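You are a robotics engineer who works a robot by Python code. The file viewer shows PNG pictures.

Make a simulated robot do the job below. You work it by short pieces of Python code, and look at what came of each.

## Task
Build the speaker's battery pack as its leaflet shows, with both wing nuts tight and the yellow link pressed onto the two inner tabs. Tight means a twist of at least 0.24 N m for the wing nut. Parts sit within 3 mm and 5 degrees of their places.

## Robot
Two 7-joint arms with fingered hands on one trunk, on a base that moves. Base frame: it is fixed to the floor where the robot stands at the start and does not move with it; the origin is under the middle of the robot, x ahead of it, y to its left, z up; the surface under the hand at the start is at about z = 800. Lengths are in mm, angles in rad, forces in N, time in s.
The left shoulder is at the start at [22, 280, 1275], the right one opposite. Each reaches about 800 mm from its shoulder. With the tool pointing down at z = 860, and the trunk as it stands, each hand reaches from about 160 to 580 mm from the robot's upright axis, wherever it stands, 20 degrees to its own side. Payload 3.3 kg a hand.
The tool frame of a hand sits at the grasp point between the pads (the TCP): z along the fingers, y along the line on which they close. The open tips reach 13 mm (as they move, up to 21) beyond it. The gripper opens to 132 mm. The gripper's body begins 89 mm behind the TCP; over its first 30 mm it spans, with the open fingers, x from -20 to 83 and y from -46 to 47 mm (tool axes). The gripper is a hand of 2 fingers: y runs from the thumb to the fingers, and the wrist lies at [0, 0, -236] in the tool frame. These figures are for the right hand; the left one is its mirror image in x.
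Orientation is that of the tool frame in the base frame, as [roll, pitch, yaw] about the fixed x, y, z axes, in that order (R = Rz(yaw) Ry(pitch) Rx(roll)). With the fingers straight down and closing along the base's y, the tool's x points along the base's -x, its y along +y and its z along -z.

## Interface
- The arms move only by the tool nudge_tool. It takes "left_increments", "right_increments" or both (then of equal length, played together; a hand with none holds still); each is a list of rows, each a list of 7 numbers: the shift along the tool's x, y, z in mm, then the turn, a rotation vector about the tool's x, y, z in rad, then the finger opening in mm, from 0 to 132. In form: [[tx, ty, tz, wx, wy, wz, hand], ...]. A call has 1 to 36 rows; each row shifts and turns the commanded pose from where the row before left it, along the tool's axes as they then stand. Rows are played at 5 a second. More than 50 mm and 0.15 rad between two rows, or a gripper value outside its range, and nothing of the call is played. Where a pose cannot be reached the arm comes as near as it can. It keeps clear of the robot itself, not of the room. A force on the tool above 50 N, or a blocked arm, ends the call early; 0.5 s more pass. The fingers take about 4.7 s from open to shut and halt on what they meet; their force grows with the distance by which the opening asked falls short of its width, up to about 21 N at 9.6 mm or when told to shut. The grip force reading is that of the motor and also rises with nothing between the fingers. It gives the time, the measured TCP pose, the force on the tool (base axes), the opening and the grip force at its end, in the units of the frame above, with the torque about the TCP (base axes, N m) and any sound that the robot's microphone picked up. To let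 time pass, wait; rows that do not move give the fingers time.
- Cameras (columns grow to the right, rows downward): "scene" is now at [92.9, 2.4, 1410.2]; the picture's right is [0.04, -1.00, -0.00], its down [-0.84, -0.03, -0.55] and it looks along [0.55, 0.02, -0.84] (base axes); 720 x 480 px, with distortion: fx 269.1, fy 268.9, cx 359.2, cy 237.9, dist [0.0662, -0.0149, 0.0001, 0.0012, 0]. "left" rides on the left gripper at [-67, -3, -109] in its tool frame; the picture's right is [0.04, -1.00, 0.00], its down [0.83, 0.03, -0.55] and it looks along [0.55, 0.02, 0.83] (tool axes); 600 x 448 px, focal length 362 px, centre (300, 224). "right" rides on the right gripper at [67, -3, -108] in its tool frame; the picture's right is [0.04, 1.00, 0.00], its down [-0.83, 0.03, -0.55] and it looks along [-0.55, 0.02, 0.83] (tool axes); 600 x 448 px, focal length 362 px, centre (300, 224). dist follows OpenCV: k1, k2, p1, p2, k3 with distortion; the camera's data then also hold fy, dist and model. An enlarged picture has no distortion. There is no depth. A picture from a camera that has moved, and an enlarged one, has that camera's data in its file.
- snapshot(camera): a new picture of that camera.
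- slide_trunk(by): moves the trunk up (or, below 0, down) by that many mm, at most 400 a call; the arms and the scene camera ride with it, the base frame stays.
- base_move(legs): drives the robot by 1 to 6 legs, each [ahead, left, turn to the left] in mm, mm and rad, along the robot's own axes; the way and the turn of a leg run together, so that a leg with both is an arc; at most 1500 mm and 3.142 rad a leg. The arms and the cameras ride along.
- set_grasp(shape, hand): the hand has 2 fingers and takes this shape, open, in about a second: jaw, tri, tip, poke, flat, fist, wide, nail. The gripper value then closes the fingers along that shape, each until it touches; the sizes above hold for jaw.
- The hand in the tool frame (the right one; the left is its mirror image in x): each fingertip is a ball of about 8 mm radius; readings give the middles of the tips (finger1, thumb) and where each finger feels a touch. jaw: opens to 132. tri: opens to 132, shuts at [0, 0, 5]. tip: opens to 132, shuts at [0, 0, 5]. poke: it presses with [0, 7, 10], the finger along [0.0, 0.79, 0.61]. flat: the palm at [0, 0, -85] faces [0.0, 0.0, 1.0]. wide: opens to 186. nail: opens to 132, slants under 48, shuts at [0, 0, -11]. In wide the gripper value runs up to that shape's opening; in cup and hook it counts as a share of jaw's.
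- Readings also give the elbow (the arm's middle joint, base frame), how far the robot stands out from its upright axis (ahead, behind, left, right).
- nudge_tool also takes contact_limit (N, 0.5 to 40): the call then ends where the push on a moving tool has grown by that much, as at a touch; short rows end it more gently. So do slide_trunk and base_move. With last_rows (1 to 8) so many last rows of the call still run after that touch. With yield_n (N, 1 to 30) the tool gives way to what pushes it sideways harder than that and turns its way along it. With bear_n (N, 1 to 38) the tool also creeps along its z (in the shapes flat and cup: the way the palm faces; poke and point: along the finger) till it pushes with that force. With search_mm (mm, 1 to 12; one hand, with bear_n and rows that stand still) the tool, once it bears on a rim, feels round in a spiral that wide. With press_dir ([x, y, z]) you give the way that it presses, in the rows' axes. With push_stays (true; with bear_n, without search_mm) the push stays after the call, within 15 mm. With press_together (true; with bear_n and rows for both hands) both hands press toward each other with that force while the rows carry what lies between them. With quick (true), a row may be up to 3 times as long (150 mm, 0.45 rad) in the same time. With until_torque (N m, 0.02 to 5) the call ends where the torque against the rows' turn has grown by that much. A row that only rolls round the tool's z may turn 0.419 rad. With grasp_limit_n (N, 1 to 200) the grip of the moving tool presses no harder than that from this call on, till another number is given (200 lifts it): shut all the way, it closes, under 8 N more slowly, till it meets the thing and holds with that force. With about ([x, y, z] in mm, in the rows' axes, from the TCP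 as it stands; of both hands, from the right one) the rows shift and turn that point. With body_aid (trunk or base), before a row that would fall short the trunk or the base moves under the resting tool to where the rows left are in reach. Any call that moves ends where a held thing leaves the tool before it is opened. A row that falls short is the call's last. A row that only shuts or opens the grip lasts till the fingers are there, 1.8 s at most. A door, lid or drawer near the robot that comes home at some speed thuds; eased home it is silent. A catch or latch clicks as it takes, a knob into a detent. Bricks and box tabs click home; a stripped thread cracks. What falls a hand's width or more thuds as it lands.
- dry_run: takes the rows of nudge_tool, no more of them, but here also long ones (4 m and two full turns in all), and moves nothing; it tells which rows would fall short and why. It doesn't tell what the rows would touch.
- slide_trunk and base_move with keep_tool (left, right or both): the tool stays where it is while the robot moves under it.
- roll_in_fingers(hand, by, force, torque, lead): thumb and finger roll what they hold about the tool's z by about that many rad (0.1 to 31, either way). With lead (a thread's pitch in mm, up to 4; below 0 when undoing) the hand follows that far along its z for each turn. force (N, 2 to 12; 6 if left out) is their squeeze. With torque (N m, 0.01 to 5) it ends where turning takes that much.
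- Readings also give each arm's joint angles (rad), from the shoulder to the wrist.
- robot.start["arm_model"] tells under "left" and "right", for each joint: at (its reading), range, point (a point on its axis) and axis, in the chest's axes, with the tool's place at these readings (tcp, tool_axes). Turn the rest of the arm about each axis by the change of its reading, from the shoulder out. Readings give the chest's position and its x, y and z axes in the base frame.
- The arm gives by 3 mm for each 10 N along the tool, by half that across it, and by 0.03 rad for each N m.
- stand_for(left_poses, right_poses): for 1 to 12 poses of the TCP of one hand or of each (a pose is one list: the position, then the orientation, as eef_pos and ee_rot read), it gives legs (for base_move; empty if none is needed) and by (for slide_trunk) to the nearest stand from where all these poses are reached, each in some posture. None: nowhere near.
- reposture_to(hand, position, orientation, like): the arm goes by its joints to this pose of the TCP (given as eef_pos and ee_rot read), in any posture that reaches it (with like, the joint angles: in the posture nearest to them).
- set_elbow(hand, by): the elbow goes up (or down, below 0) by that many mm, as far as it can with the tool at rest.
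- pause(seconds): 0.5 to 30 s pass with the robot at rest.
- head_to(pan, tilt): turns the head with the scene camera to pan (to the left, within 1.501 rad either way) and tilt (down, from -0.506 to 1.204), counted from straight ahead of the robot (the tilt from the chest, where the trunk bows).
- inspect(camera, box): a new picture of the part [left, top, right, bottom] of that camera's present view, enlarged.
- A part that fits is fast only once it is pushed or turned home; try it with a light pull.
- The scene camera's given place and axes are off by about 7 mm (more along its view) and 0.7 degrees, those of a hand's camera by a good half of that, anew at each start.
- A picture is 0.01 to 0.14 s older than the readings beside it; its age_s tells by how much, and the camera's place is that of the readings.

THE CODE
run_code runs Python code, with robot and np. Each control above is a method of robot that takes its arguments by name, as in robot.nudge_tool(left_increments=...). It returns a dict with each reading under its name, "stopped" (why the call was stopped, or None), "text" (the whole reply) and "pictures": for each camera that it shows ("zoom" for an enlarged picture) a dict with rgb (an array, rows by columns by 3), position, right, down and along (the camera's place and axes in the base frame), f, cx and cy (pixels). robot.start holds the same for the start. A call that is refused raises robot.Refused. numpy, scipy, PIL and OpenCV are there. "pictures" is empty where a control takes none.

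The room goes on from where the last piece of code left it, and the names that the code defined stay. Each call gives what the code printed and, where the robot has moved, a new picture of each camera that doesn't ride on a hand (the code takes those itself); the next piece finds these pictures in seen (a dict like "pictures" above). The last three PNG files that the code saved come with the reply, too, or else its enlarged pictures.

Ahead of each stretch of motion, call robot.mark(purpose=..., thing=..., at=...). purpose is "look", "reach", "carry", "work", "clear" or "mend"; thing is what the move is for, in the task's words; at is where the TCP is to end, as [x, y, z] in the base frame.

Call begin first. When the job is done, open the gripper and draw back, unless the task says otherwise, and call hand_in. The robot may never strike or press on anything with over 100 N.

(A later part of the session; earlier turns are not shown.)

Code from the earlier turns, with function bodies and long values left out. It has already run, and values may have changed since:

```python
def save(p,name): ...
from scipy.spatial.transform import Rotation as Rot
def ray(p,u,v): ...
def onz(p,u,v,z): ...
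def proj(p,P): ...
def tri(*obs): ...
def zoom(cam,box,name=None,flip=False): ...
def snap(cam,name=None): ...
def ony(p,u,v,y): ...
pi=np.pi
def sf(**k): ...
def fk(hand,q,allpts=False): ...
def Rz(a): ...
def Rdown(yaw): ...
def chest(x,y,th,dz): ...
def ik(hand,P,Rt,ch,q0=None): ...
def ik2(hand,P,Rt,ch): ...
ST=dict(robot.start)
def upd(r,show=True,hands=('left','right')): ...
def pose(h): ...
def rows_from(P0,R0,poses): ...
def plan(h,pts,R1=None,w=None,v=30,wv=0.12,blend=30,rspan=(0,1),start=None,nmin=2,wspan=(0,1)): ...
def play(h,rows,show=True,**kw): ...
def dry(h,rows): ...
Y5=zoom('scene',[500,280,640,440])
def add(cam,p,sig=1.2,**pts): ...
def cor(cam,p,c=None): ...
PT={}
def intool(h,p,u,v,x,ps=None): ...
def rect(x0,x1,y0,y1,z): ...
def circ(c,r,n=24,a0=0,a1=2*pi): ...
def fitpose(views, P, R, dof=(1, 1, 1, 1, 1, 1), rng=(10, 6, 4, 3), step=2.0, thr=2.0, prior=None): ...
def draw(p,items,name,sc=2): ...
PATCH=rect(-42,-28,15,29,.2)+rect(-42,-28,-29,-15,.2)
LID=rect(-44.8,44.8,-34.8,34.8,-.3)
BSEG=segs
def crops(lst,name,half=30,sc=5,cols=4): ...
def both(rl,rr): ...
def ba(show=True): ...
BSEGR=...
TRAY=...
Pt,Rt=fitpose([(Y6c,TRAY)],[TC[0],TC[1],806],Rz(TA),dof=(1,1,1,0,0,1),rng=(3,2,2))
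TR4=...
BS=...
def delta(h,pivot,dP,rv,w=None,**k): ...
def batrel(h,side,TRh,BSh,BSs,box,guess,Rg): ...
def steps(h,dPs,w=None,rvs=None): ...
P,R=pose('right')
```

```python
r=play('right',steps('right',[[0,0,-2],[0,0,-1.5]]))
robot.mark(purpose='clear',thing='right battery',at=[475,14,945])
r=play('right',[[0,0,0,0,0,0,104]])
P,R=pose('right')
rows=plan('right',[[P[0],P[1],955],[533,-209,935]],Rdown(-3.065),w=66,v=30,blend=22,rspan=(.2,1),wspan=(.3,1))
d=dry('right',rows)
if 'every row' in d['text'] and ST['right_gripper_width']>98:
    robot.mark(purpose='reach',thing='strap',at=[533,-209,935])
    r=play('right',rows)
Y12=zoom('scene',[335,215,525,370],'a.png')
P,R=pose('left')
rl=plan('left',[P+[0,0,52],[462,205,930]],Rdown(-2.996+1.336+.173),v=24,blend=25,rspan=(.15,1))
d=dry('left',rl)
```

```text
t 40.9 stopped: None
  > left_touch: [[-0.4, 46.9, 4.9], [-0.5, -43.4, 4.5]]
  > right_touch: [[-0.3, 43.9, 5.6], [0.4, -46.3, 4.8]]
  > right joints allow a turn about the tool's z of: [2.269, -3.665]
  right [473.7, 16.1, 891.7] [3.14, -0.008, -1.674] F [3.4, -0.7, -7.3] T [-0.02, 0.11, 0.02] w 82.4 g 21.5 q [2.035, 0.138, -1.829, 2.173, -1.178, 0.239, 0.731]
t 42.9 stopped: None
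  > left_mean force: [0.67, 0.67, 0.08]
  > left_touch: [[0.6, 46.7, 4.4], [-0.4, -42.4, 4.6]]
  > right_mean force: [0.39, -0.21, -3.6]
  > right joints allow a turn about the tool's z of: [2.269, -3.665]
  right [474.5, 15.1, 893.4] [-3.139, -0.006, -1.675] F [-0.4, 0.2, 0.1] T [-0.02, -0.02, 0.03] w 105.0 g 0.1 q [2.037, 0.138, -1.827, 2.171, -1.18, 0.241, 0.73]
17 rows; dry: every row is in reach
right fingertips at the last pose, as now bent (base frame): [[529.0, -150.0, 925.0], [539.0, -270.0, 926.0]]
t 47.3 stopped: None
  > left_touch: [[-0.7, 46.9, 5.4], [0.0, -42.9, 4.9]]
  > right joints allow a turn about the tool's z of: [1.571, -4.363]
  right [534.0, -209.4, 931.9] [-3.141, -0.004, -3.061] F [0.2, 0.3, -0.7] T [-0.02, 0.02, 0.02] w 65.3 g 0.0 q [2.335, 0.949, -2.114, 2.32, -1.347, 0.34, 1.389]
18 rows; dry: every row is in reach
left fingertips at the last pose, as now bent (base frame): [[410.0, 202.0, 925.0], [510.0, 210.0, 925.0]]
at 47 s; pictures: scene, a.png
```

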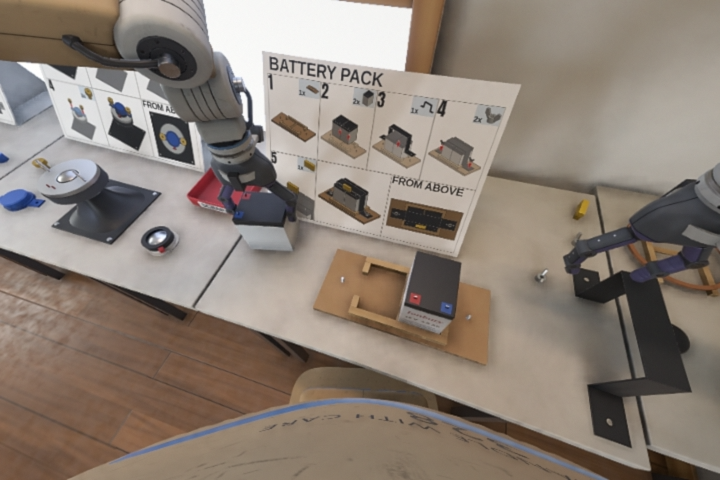

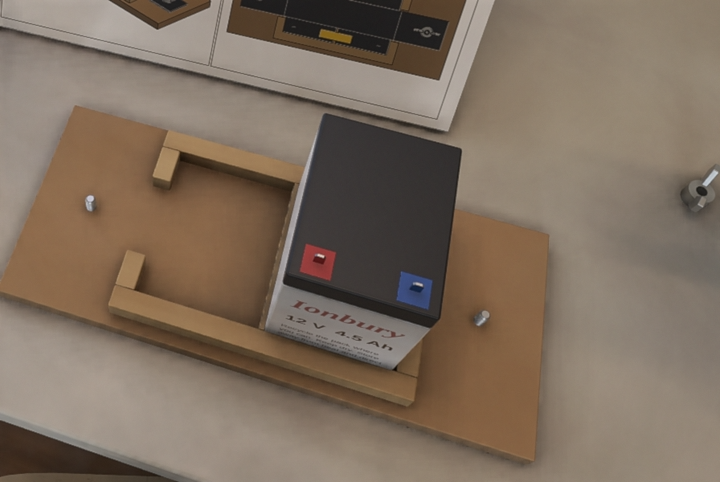

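```python
q=cor('scene',Y12)
Pt1,Rt1=fitpose([(q,TRAY)],Pt,Rt,dof=(1,1,0,0,0,1),rng=(4,3,2))
Pb1,Rb1=fitpose([(q,PATCH+LID[:2]+[((-45,35,-14),(45,35,-14)),((-45,35,-14),(-45,-35,-14))])],Pt+Rt@[0,-37,101],Rt,rng=(6,4,3),step=1)
print(Rt1.T@(Pb1-Pt1))
robot.mark(purpose='carry',thing='left battery',at=[484,90,915])
r=play('left',rl)
if not r['stopped']:
    r=upd(robot.base_move(legs=[[0,0,-0.173]]));print(r['robot x, y, heading'])
    L6=snap('left','a.png');R5=snap('right','b.png')
```

```text
fit [480.19  53.16 805.59] [ 0.     0.    -0.097] n 702 med 0.25
fit [477.07  16.66 906.51] [-0.006  0.004 -0.098] n 430 med 0.24
[  0.42  -36.627 100.923]
t 51.6 stopped: None
  > left_touch: [[0.2, 46.7, 4.5], [-0.4, -43.9, 5.8]]
  > left joints allow a turn about the tool's z of: [3.316, -2.793]
  left [460.0, 204.7, 928.6] [3.136, -0.001, -1.491] F [0.2, 0.2, -15.1] T [-0.02, -0.01, -0.01] w 83.6 g 20.8 q [2.091, 0.122, -1.765, 2.037, -1.232, 0.368, 0.269]
t 52.8 stopped: None
  > left_touch: [[0.3, 46.9, 5.1], [-0.1, -42.6, 5.4]]
  left [481.5, 155.0, 929.3] [3.137, 0.0, -1.67] F [0.8, -0.3, -15.0] T [-0.03, -0.03, -0.02] w 83.5 g 21.0 q [2.091, 0.126, -1.766, 2.039, -1.232, 0.368, 0.265]
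  right [479.5, -267.1, 930.7] [3.139, -0.003, 3.046] F [-0.3, -0.2, -0.5] T [0.0, -0.03, 0.0] w 65.4 g 0.0 q [2.332, 0.948, -2.114, 2.32, -1.346, 0.339, 1.391]
[184.1, 68.5, -0.008]
at 53 s; pictures: scene, a.png, b.png
```

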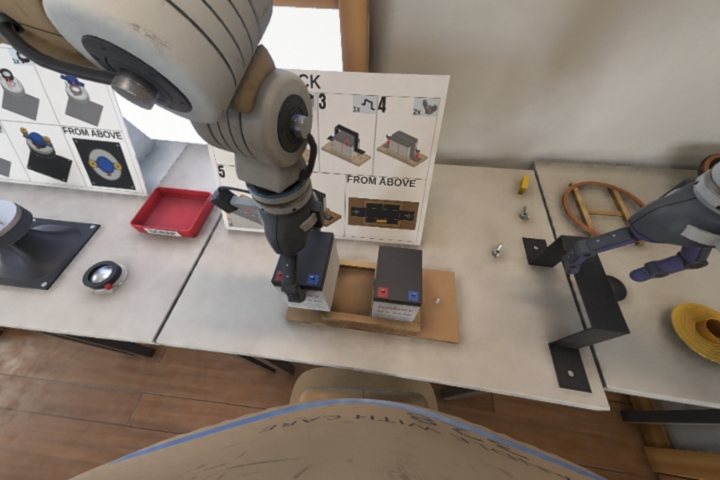

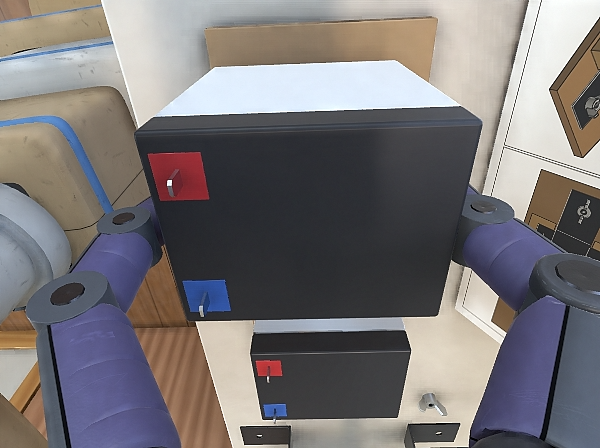

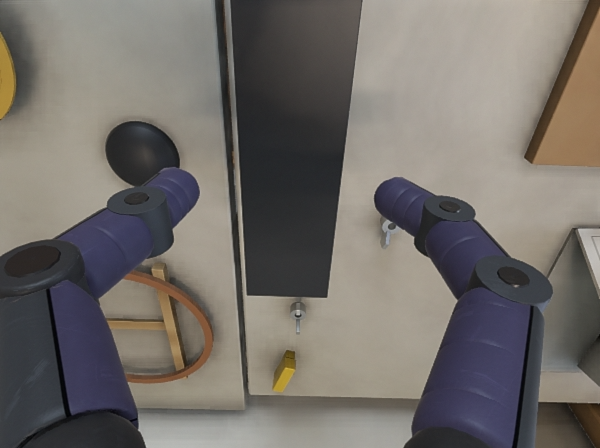

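```python
Pt=np.array([480.3,53.1,805.6]);Rt=Rz(-.0965)
L6c=cor('left',L6)
Pb,Rb=fitpose([(L6c,BSEG)],[480,155,946],Rz(-.1),step=1)
Pr,Rr=fitpose([(L6c,PATCH+[LID[0],LID[1],LID[3]])],Pt+Rt@[0,-37,101],Rt,dof=(1,1,1,0,0,1),step=1)
print('left bat',Rt.T@(Pb-Pt),Rt.T@(Pb+Rb@[0,0,-101]-Pt),Rot.from_matrix(Rt.T@Rb).as_rotvec(),'right bat',Rt.T@(Pr-Pt))
q=cor('scene',zoom('scene',[265,215,465,355]))
Pt1,Rt1=fitpose([(q,TRAY)],Pt,Rt,dof=(1,1,0,0,0,1),rng=(6,4,3,2))
BSL=PATCH[4:]+[((-44.5,-34.5,-101),(-44.5,34.5,-101)),((-44.5,-34.5,-101),(44.5,-34.5,-101)),((-44.5,34.5,-101),(-44.5,34.5,-16)),((44.8,-15,-.3),(44.8,-34.8,-.3)),((-44.8,34.8,-.3),(-10,34.8,-.3)),((-45,-35,-14),(45,-35,-14)),((-45,-35,-14),(-45,-8,-14))]
Pb3,Rb3=fitpose([(q,BSL)],Pb,Rb,rng=(6,4,3),step=1)
print('scene',Rt1.T@(Pb3-Pt1),Rt1.T@(Pb3+Rb3@[0,0,-101]-Pt1),Rot.from_matrix(Rt1.T@Rb3).as_rotvec())
draw(q,[(TRAY,Pt1,Rt1),(BSL,Pb3,Rb3)],'b.png',1)
```

```text
fit [483.18 157.44 946.15] [-0.02   0.003 -0.1  ] n 676 med 0.25
fit [478.91  16.13 907.3 ] [ 0.     0.    -0.092] n 312 med 0.21
left bat [ -7.182 104.128 140.55 ] [ -7.481 102.086  39.571] [-0.02   0.003 -0.004] right bat [  2.175 -36.928 101.705]
fit [479.68  53.13 805.6 ] [ 0.     0.    -0.096] n 578 med 0.49
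fit [481.01 157.88 944.36] [-0.031  0.006 -0.101] n 469 med 0.23
scene [ -8.73  104.393 138.758] [ -9.379 101.258  37.808] [-0.031  0.006 -0.005]
at 53 s; pictures: b.png
```

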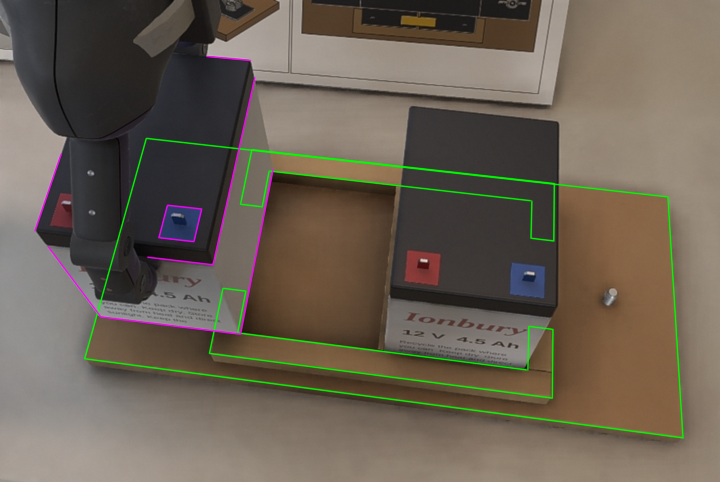

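```python
foot=Pt+Rt@[-9.2,101.6,38.5]
rows=delta('left',foot,Rt@[9.2,-64,-20.5],Rt@[.025,-.004,.005],v=14)
d=dry('left',rows+[[0,0,22,0,0,0,72]])
TL4=[((65,125,0),(65,75,0)),((-65,125,0),(-65,70,0))]
for sx in(1,-1): TL4+=[((sx*24,84.5,14),(sx*58,84.5,14)),((sx*24,84.5,14),(sx*24,74,14)),((sx*58,84.5,14),(sx*58,60,14)),((sx*46,84.5,14),(sx*46,74,14))]
if 'every row' in d['text']:
    r=play('left',rows)
    o=batrel('left',1,TL4,BSEG,BSL[:5]+BSL[6:],[265,215,465,355],Pt+Rt@[0,37.6,119],Rt)
    q=cor('left',zoom('left',[175,15,435,110],'a.png'));q2=cor('scene',zoom('scene',[315,285,390,335],'c.png'))
```

```text
9 rows; dry: every row is in reach
left fingertips at the last pose, as now bent (base frame): [[433.0, 94.0, 882.0], [532.0, 84.0, 882.0]]
t 54.8 stopped: None
  > left_touch: [[-0.2, 47.2, 5.2], [-0.5, -43.0, 4.7]]
  > left joints allow a turn about the tool's z of: [2.793, -2.793]
  left [483.2, 87.4, 909.1] [-3.141, 0.025, -1.667] F [0.3, 0.3, -15.0] T [-0.01, -0.04, -0.02] w 83.5 g 20.6 q [2.046, -0.133, -1.787, 1.784, -1.232, 0.367, 0.264]
fit [480.82  54.09 805.6 ] [ 0.     0.    -0.104] n 197 med 0.42
fit [484.46  90.94 925.81] [-0.01  -0.007 -0.1  ] n 674 med 0.26
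  REL top [ -0.202  37.034 120.206] foot [ 0.469 36.011 19.213] [-0.01  -0.007  0.004]
fit [479.6   52.95 805.6 ] [ 0.     0.    -0.097] n 1052 med 0.54
fit [482.81  90.22 924.72] [-0.009 -0.002 -0.101] n 358 med 0.26
  REL top [ -0.397  37.406 119.117] foot [-0.223 36.536 18.121] [-0.009 -0.002 -0.004]
at 55 s; pictures: scene, b.png, a.png, c.png
```

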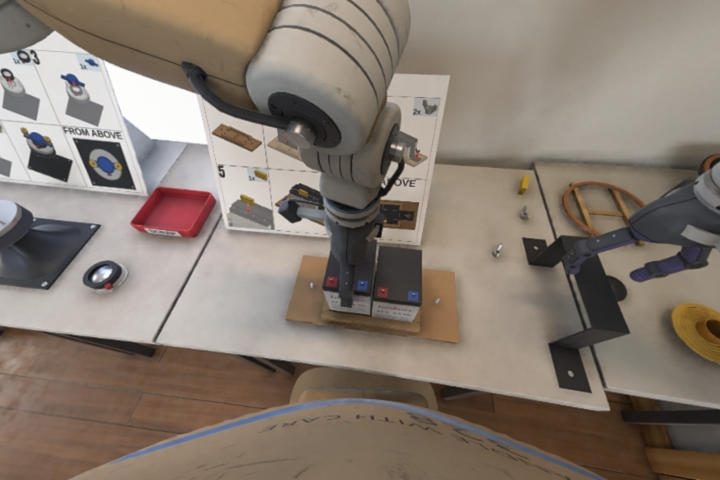

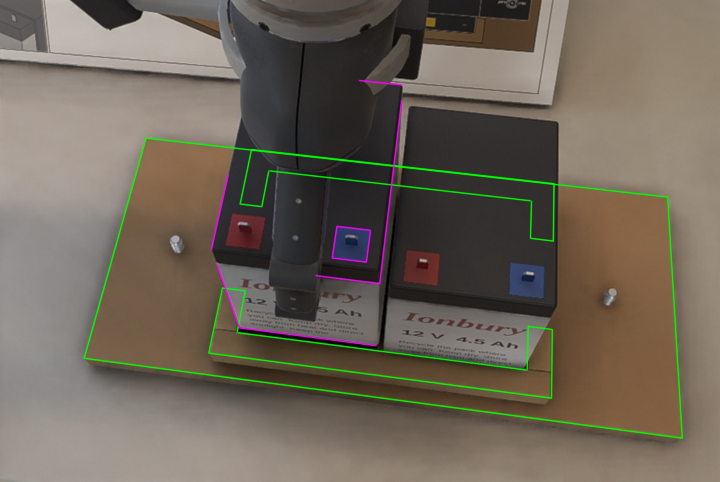

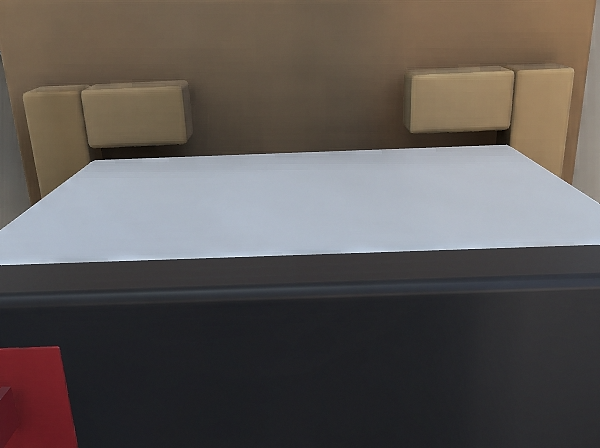

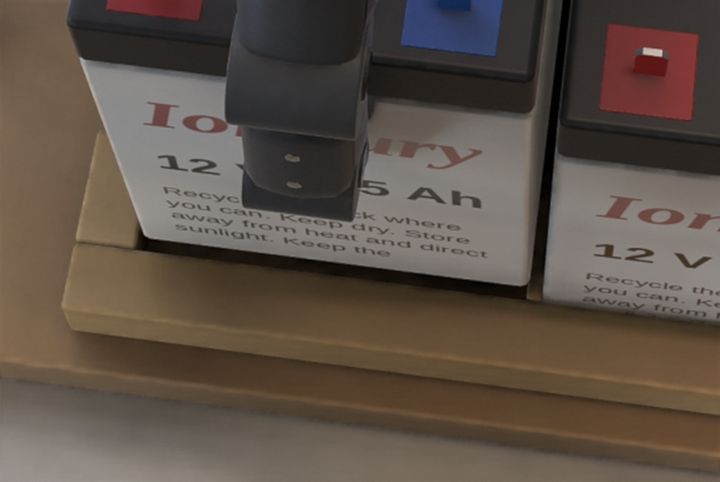

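```python
r=play('left',steps('left',[Rt@[0,.4,-1.2],[0,0,-1.2]],rvs=[Rt@[.009,0,0]]))
q=cor('left',zoom('left',[175,15,435,110],'a.png'));q2=cor('scene',zoom('scene',[315,285,390,335],'c.png'))
```

```text
t 55.6 stopped: None
  > left_touch: [[-0.4, 46.5, 5.2], [-0.2, -43.5, 5.2]]
  > left joints allow a turn about the tool's z of: [2.618, -2.793]
  left [483.3, 88.8, 905.7] [3.141, 0.034, -1.66] F [-0.3, -0.2, -14.0] T [-0.03, 0.02, 0.0] w 83.5 g 21.3 q [2.039, -0.143, -1.794, 1.777, -1.236, 0.365, 0.271]
at 56 s; pictures: scene, a.png, c.png
```

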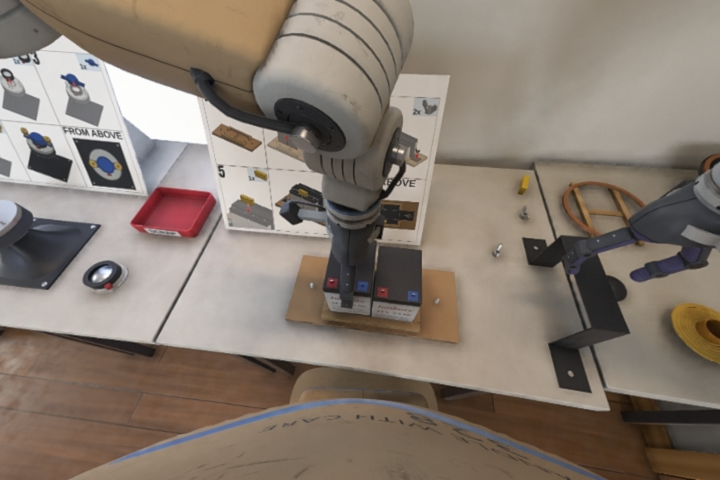

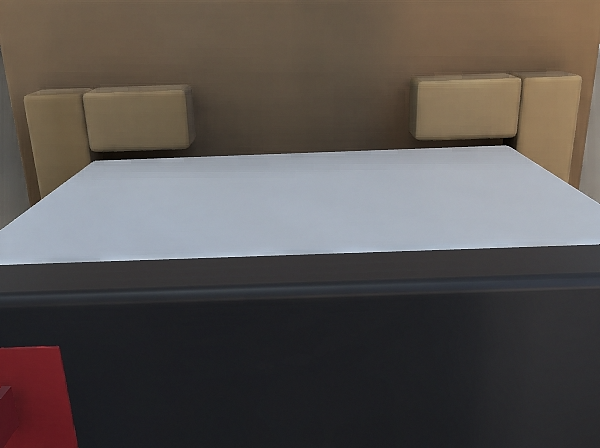

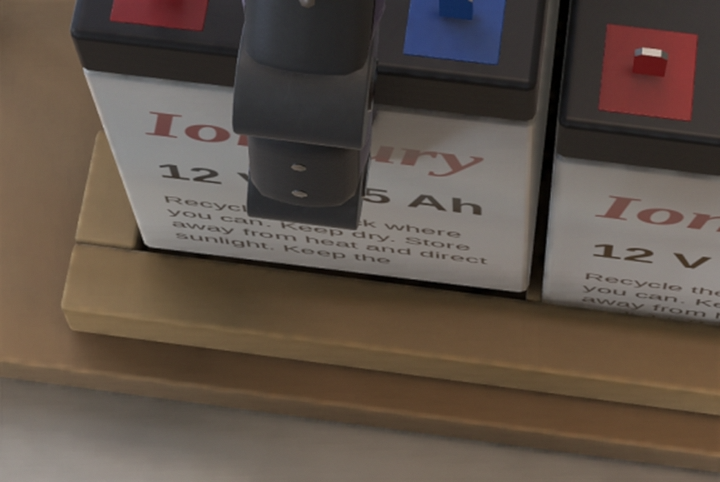

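```python
r=play('left',steps('left',[Rt@[.5,.65,0],[0,0,-1.],[0,0,-1.5],[0,0,-2]]+[[0,0,-3]]*6),contact_limit=9)
P,R=pose('left')
o=batrel('left',1,TL4,BSEG,BSL[:4]+BSL[6:],[265,215,465,355],Pt+Rt@[0,37.2,119+P[2]-908.7],Rt)
q=cor('left',zoom('left',[175,15,435,110],'a.png'));q2=cor('scene',zoom('scene',[315,285,390,335],'b.png'))
```

```text
t 57.3 stopped: stopped in row 6 (left hand): the force on the tool changed by as much as was asked; the commanded pose now lies on the row's line, as far along as the tool got
  > left_touch: [[0.0, 47.3, 5.1], [-0.1, -42.9, 4.9]]
  > left joints allow a turn about the tool's z of: [2.618, -2.793]
  > stopped in row 6 (left hand): the force on the tool changed by as much as was asked; the commanded pose now lies on the row's line, as far along as the tool got
  left [484.9, 89.3, 904.8] [-3.139, 0.033, -1.658] F [0.3, -0.4, -12.7] T [-0.01, -0.11, -0.02] w 83.5 g 20.7 q [2.035, -0.143, -1.798, 1.772, -1.236, 0.36, 0.267]
fit [480.43  53.17 805.6 ] [ 0.     0.    -0.105] n 207 med 0.49
fit [485.3   90.14 921.29] [ 0.008 -0.009 -0.091] n 674 med 0.26
  REL top [  0.955  37.279 115.69 ] foot [ 1.884 38.1   14.698] [ 0.008 -0.009  0.015]
fit [479.59  52.99 805.6 ] [ 0.     0.    -0.097] n 1076 med 0.56
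fit [481.57  90.27 923.46] [-0.022  0.037 -0.075] n 298 med 0.39
  REL top [ -1.644  37.297 117.861] foot [-5.293 35.033 16.952] [-0.022  0.036  0.023]
at 57 s; pictures: scene, a.png, b.png
```

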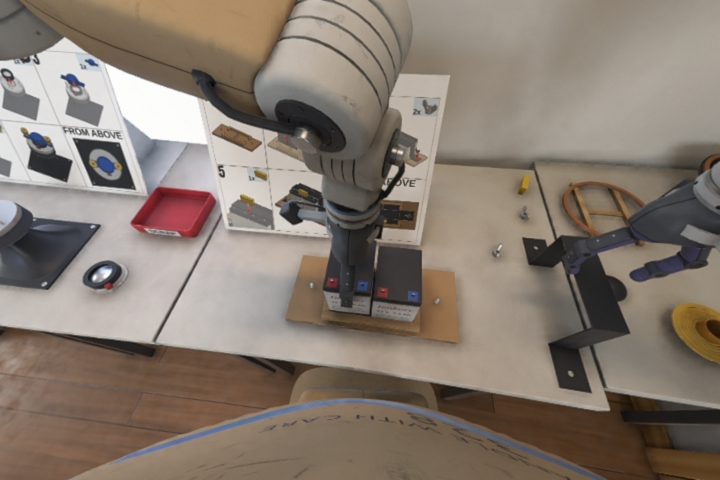

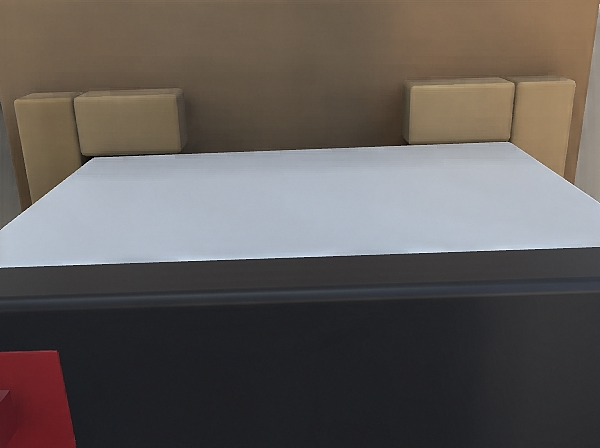

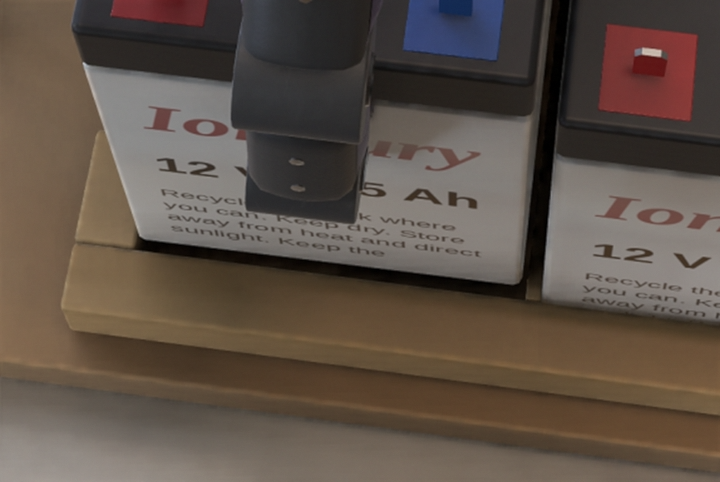

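```python
r=play('left',steps('left',[Rt@[-.6,-.2,.5],Rt@[-.5,-.1,0]],rvs=[Rt@[0,.002,-.005]]))
q=cor('left',zoom('left',[175,15,435,110],'a.png'));q2=cor('scene',zoom('scene',[315,285,390,335],'b.png'))
```

```text
t 57.9 stopped: None
  > left_touch: [[0.4, 46.9, 4.9], [-0.1, -43.4, 4.8]]
  > left joints allow a turn about the tool's z of: [2.618, -2.793]
  left [483.7, 89.0, 904.3] [3.137, 0.033, -1.667] F [0.4, 0.0, -15.6] T [-0.02, -0.06, 0.0] w 83.5 g 21.0 q [2.033, -0.141, -1.799, 1.77, -1.234, 0.365, 0.257]
at 58 s; pictures: scene, a.png, b.png
```

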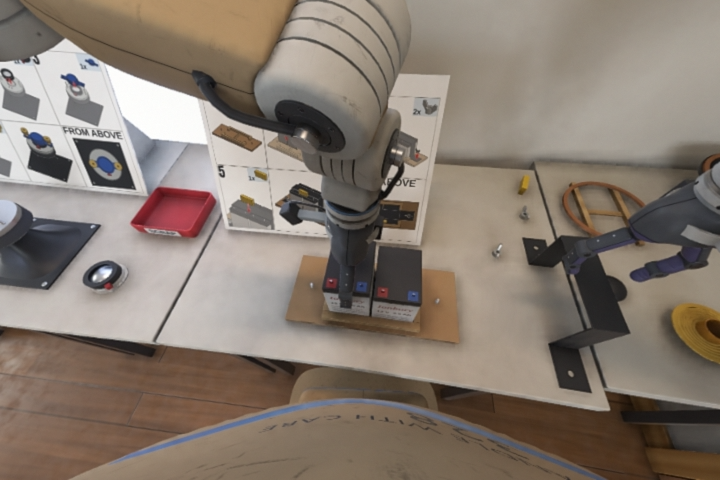

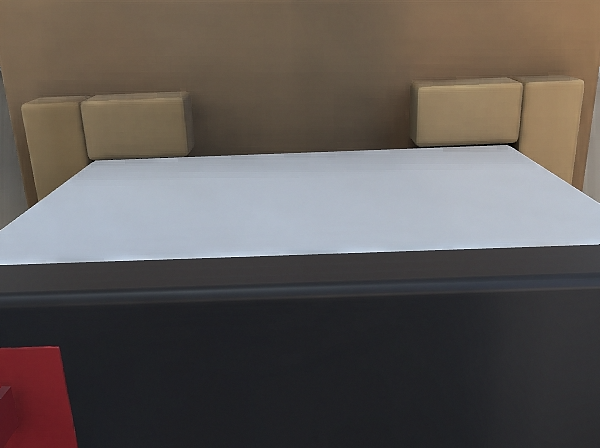

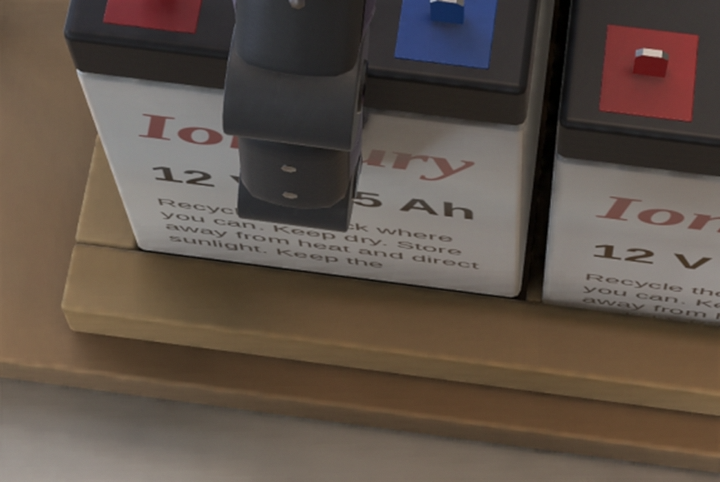

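```python
r=play('left',steps('left',[Rt@[.3,-.7,0],[0,0,-1.2]]))
q=cor('left',zoom('left',[175,15,435,110],'a.png'));q2=cor('scene',zoom('scene',[315,285,390,335],'b.png'))
```

```text
t 58.6 stopped: None
  > left_touch: [[-0.2, 47.0, 4.3], [0.0, -43.1, 4.8]]
  > left joints allow a turn about the tool's z of: [2.443, -2.793]
  left [481.7, 87.2, 902.6] [3.135, 0.034, -1.666] F [-0.1, 0.1, -14.7] T [-0.04, -0.01, 0.03] w 83.6 g 21.2 q [2.032, -0.147, -1.799, 1.765, -1.234, 0.365, 0.253]
at 59 s; pictures: scene, a.png, b.png
```

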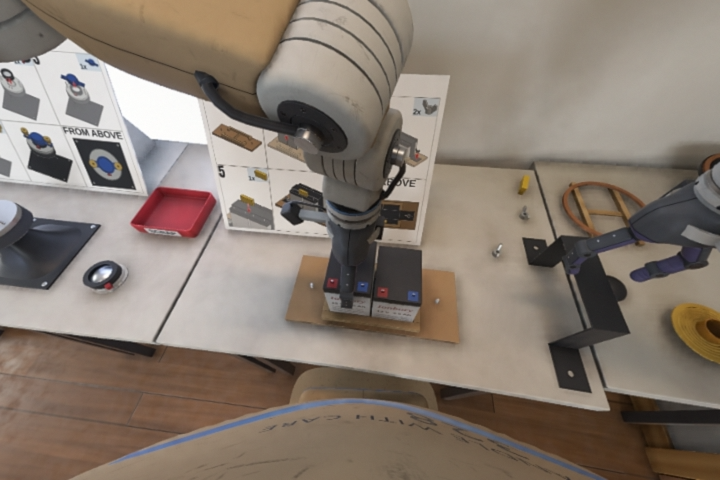

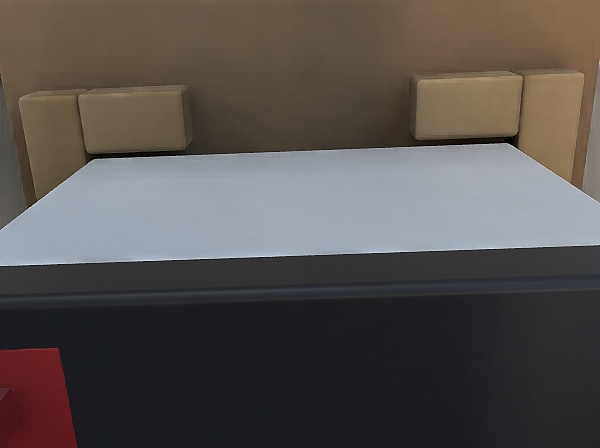

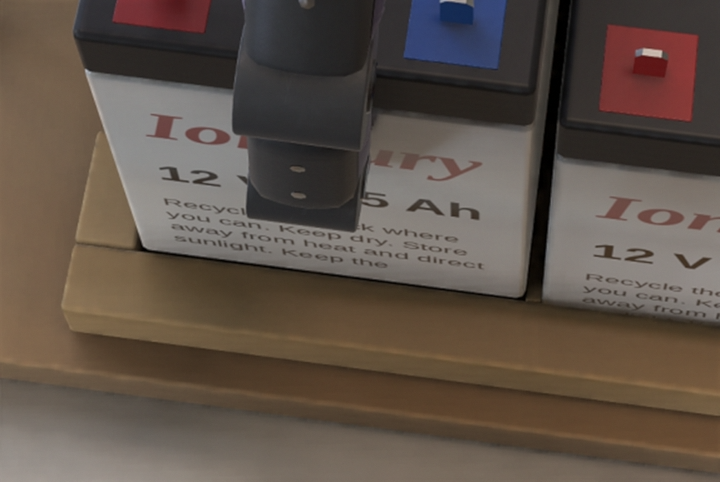

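```python
r=play('left',steps('left',[[0,0,-1.],[0,0,-1.5],[0,0,-2]]+[[0,0,-3]]*5),contact_limit=11)
P,R=pose('left')
q=cor('left',zoom('left',[175,15,435,110],'a.png'));q2=cor('scene',zoom('scene',[315,285,390,335],'b.png'))
```

```text
t 60.9 stopped: stopped in row 8 (left hand): the force on the tool changed by as much as was asked; the commanded pose now lies on the row's line, as far along as the tool got
  > left_touch: [[0.2, 45.7, 5.0], [0.0, -44.7, 4.7]]
  > left joints allow a turn about the tool's z of: [2.269, -2.793]
  > stopped in row 8 (left hand): the force on the tool changed by as much as was asked; the commanded pose now lies on the row's line, as far along as the tool got
  left [483.9, 86.4, 891.0] [3.137, 0.032, -1.668] F [0.7, 0.0, -13.7] T [-0.03, -0.03, 0.0] w 83.3 g 21.2 q [2.002, -0.154, -1.82, 1.759, -1.223, 0.335, 0.253]
at 61 s; pictures: scene, a.png, b.png
```

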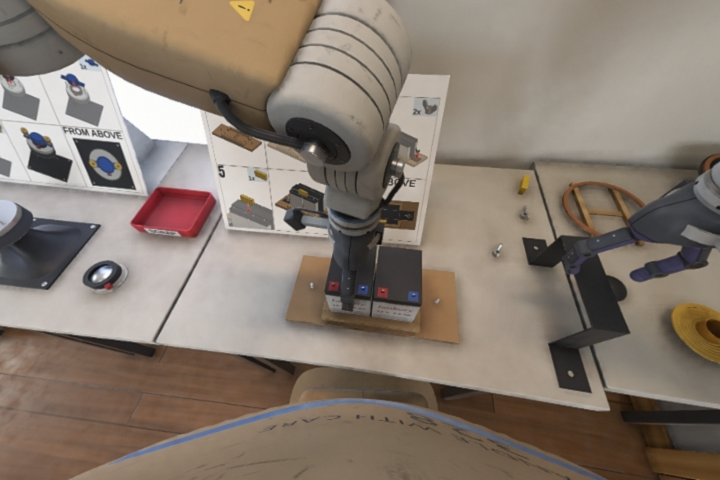

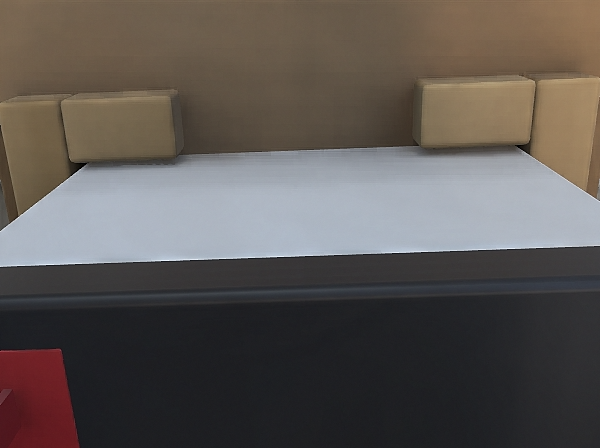

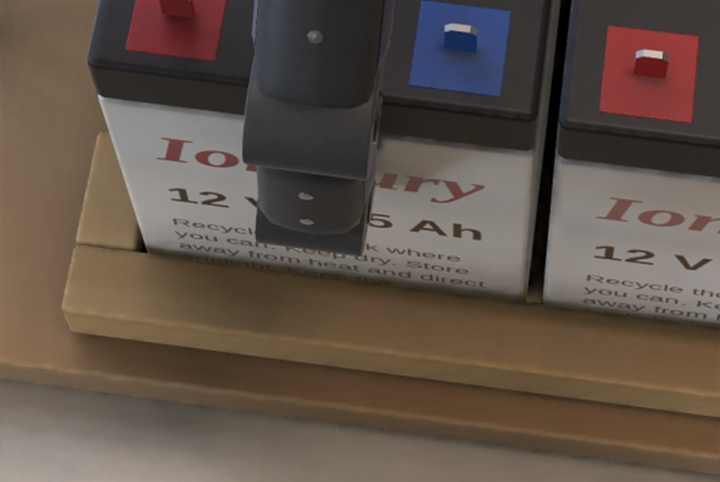

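```python
r=play('left',steps('left',[[0,0,-2],[0,0,-1.5]]),show=False)
robot.mark(purpose='clear',thing='left battery',at=[500,275,945])
r=play('left',[[0,0,0,0,0,0,104]])
P,R=pose('left')
rows=plan('left',[[P[0],P[1],955],[500,275,945]],Rdown(-1.667),v=30,blend=22)
if ST['left_gripper_width']>98: r=play('left',rows)
def tipsegs(h,p):
    P,R=pose(h);out=[]
    for t in ST[h+'_fingertips']:
        c=P+R@t;d=c-p['position'];d/=np.linalg.norm(d);a=np.cross(d,[0,0,1]);a/=np.linalg.norm(a);b=np.cross(d,a)
        pp=[c+8*(a*np.cos(x)+b*np.sin(x)) for x in np.linspace(0,2*pi,25)];out+=[(pp[i],pp[i+1]) for i in range(24)]
    return (out,np.zeros(3),np.eye(3))
R6=cor('right',snap('right'));draw(R6,[tipsegs('right',R6)],'a.png',2)
Y13=zoom('scene',[510,200,700,400]);q=cor('scene',Y13);draw(q,[tipsegs('right',q)],'b.png',2)
Y14=zoom('scene',[180,170,470,355]);q=cor('scene',Y14);draw(q,[tipsegs('left',q)],'c.png',2)
```

```text
t 63.4 stopped: None
  > left_mean force: [0.08, 0.43, -3.02]
  > right_mean force: [-0.03, 0.21, -0.05]
  > left joints allow a turn about the tool's z of: [2.269, -2.793]
  left [484.0, 87.3, 890.7] [3.135, 0.033, -1.668] F [0.7, -0.3, 0.1] T [0.02, -0.01, -0.04] w 105.5 g 0.0 q [2.0, -0.154, -1.82, 1.756, -1.225, 0.335, 0.25]
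t 65.9 stopped: None
  > left joints allow a turn about the tool's z of: [2.967, -2.967]
  left [500.1, 274.8, 940.3] [-3.141, -0.002, -1.666] F [0.2, 0.3, 0.0] T [0.0, 0.01, 0.0] w 105.7 g 0.0 q [2.194, 0.52, -1.909, 2.217, -1.236, 0.375, 0.012]
at 66 s; pictures: scene, a.png, b.png, c.png
```

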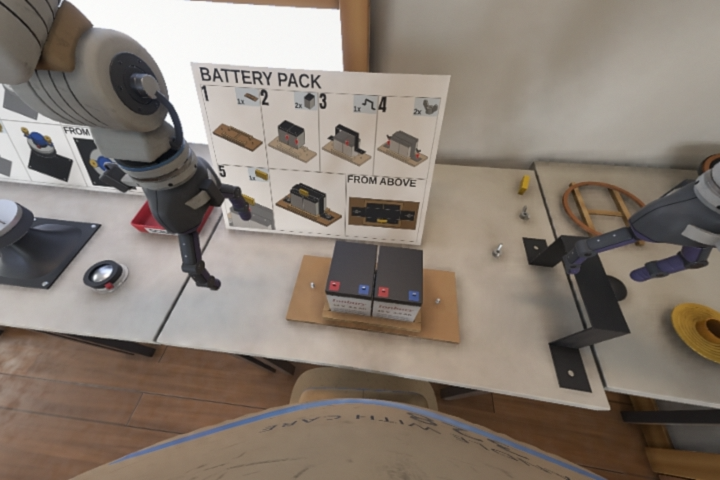

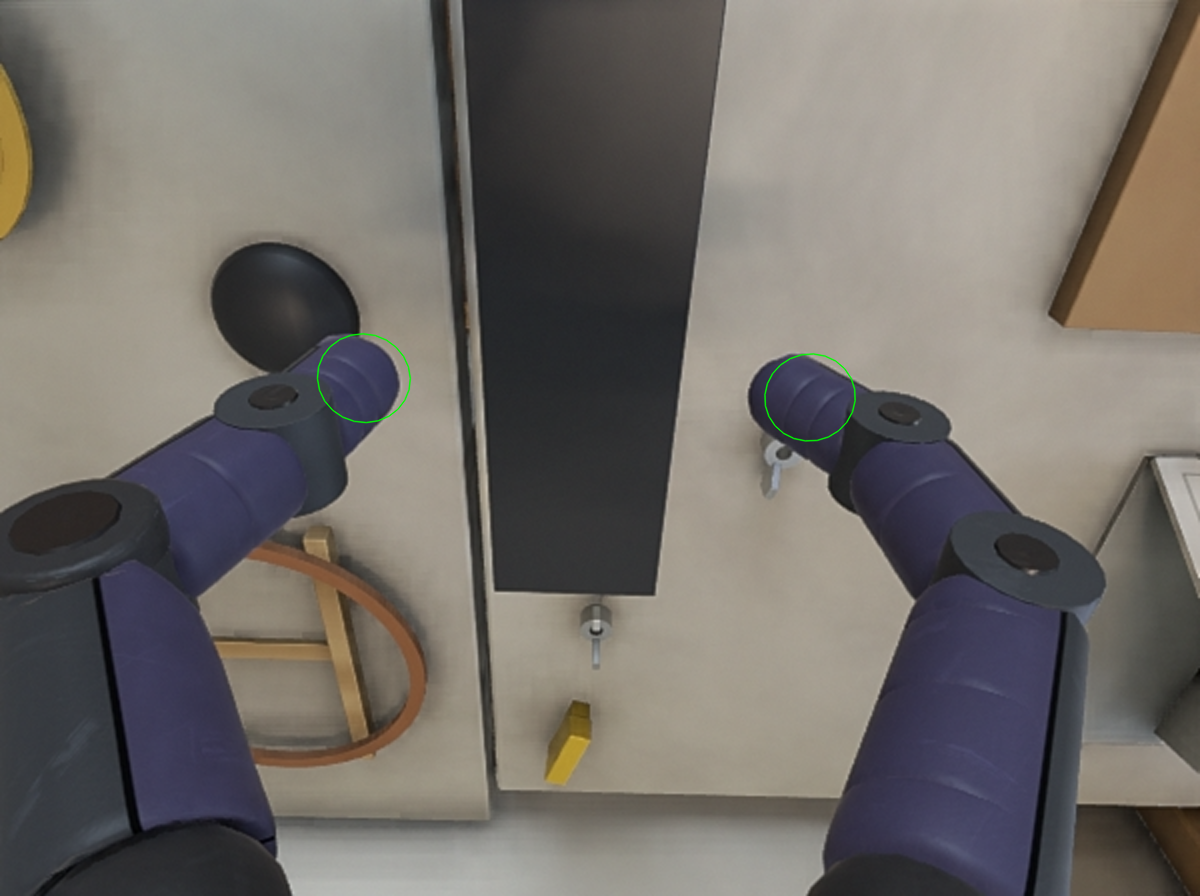

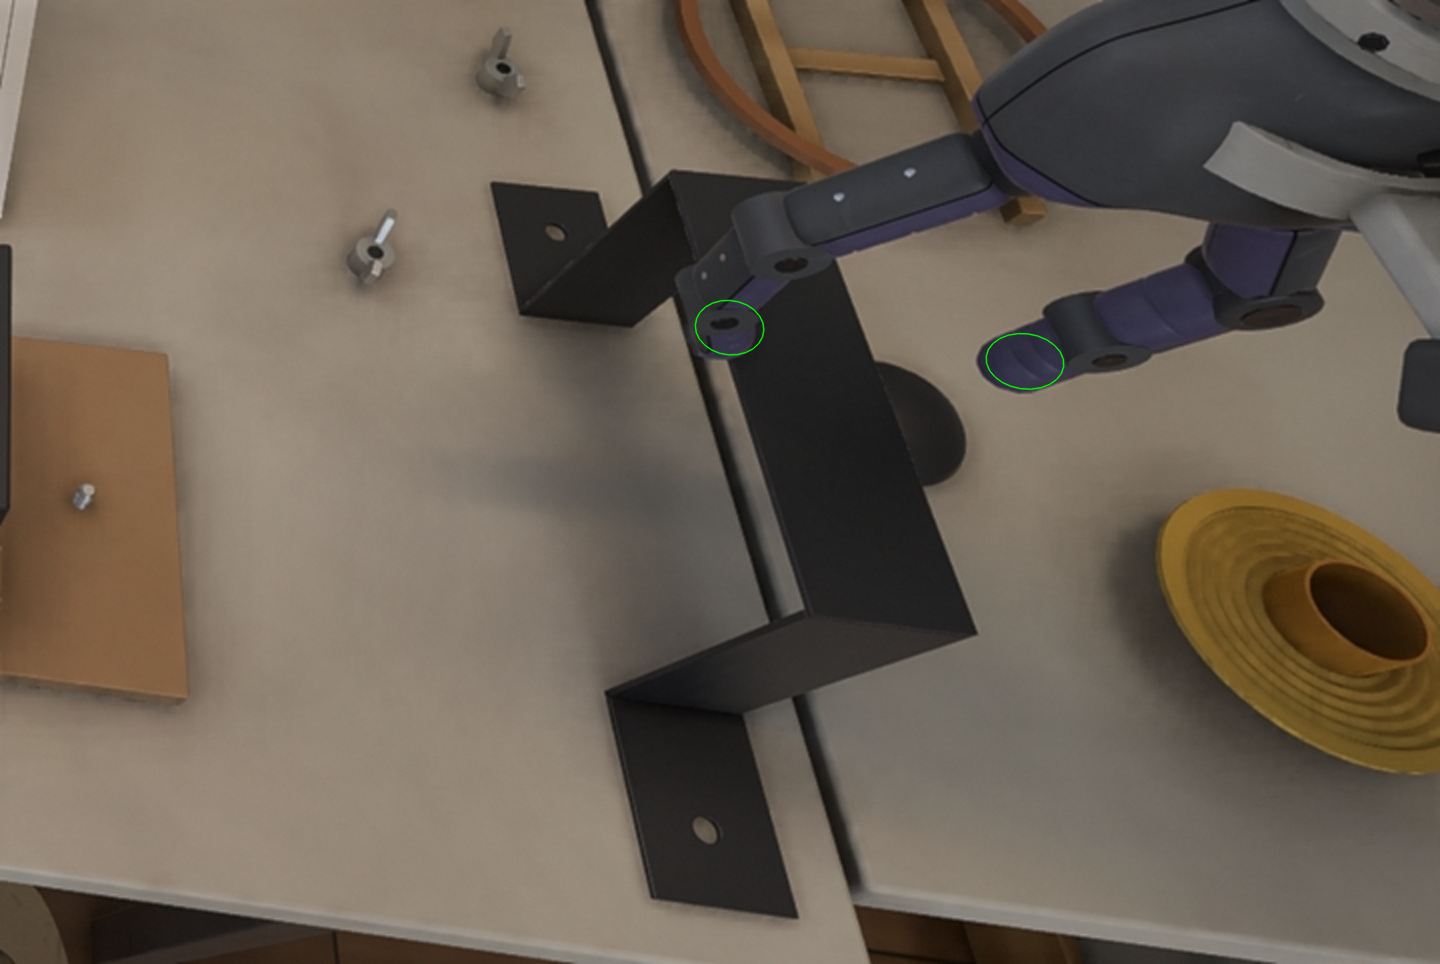

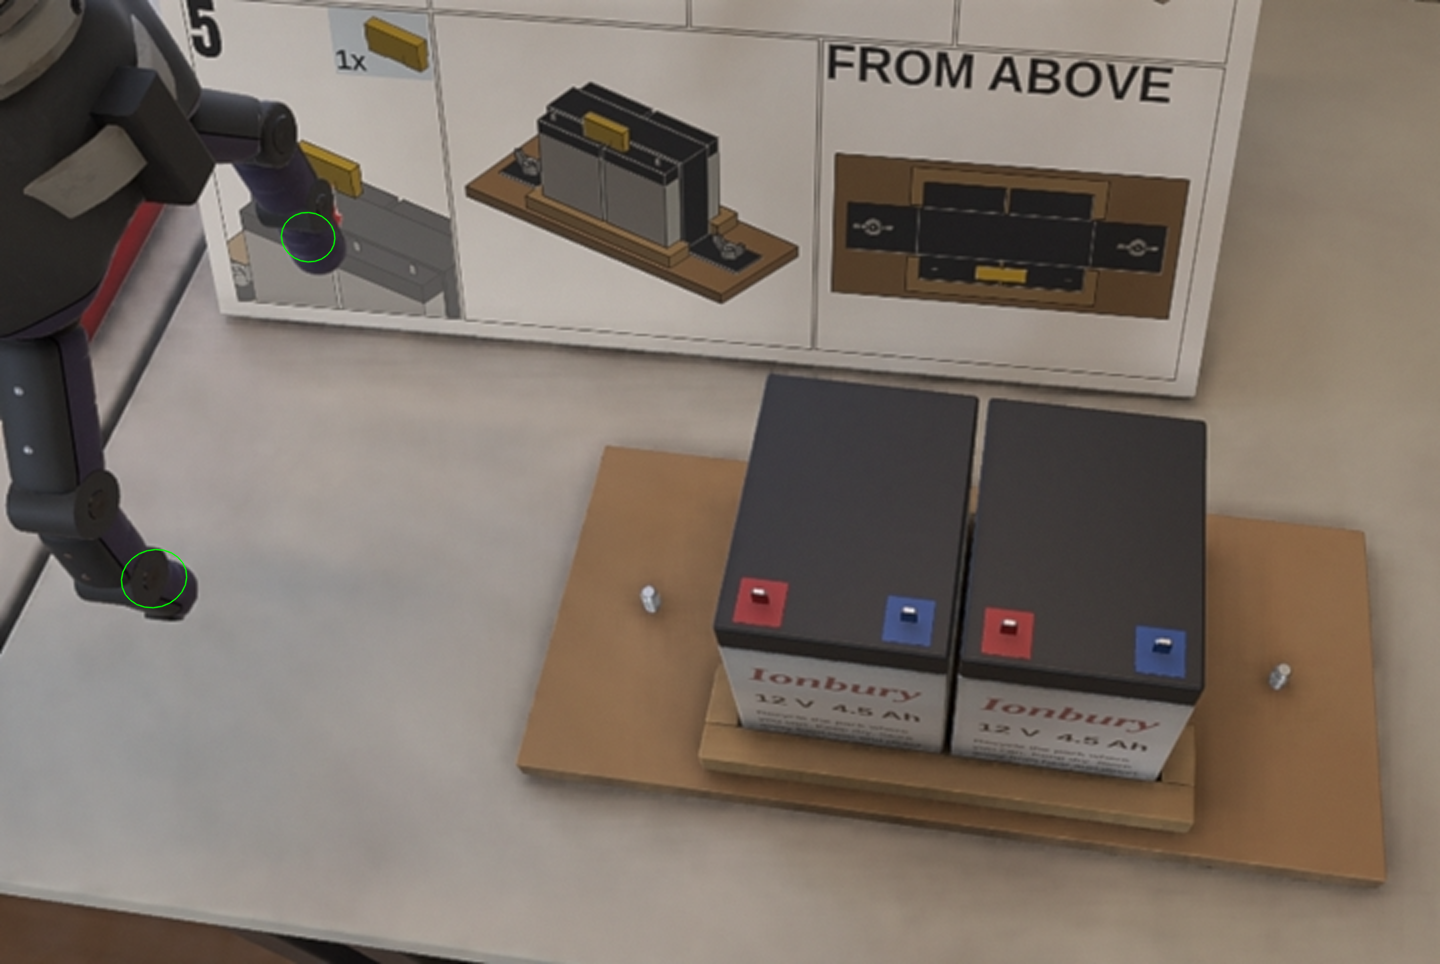

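```python
CT={'left':[],'right':[]}
def tcam(h,p):
    # raw hand picture -> corrected camera in the tool frame
    P,R=pose(h);CT[h].append(R.T@(np.array(p['position'])-P))
    s=1 if h=='right' else -1
    q={k:v for k,v in p.items() if k!='_M'}
    q['position']=np.array([66.8,-2.8,-108.]) if s>0 else np.array([-67,-2.7,-108.6])
    q['right']=np.array([.042,s*.999,.001]);q['down']=np.array([-s*.833,.035,-.553]);q['along']=np.array([-s*.5525,.0225,.833])
    return cor(h,q)
# strap frame: y along it, z=0 under the feet
STOP=rect(-22,22,-75.5,75.5,104)
SFEET=[]
for s in(1,-1): SFEET+=[((-22,s*77,2),(-22,s*137.5,2)),((22,s*77,2),(22,s*137.5,2)),((-22,s*137.5,2),(22,s*137.5,2))]
SHOLE=circ((0,115,2),4,12)+circ((0,-115,2),4,12)
q=cor('scene',Y13);Ps0=(PT['holeN']+PT['holeF'])/2-[0,0,2]
Ps,Rs=fitpose([(q,STOP+SFEET+SHOLE),(cor('scene',Y5),STOP+SFEET+SHOLE)],Ps0,Rz(-pi/2-.096),dof=(1,1,1,0,0,1),rng=(5,3,2),step=1)
draw(q,[(STOP+SFEET+SHOLE,Ps,Rs)],'a.png');draw(cor('scene',Y5),[(STOP+SFEET+SHOLE,Ps,Rs)],'b.png')
P,R=pose('right');t=tcam('right',snap('right'));print(CT)
Pst,Rst=fitpose([(t,STOP)],R.T@(Ps-P),R.T@Rs,dof=(1,1,1,0,0,1),step=1)
print('top in tool',Pst+Rst@[0,0,104],R.T@(Ps+[0,0,104]-P),ST['right_fingertips'])
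```

```text
fit [ 480.38 -264.32  796.61] [ 0.     0.    -1.665] n 1361 med 0.5
{'left': [], 'right': [array([  65.834,   -3.821, -109.513])]}
fit [ -2.49  -0.81 137.  ] [-3.139  0.003 -1.572] n 346 med 0.25
top in tool [-2.173 -0.539 32.997] [-0.948  1.282 30.887] [[-0.3, 40.2, 5.2], [0.3, -41.0, 5.2]]
at 66 s; pictures: a.png, b.png
```

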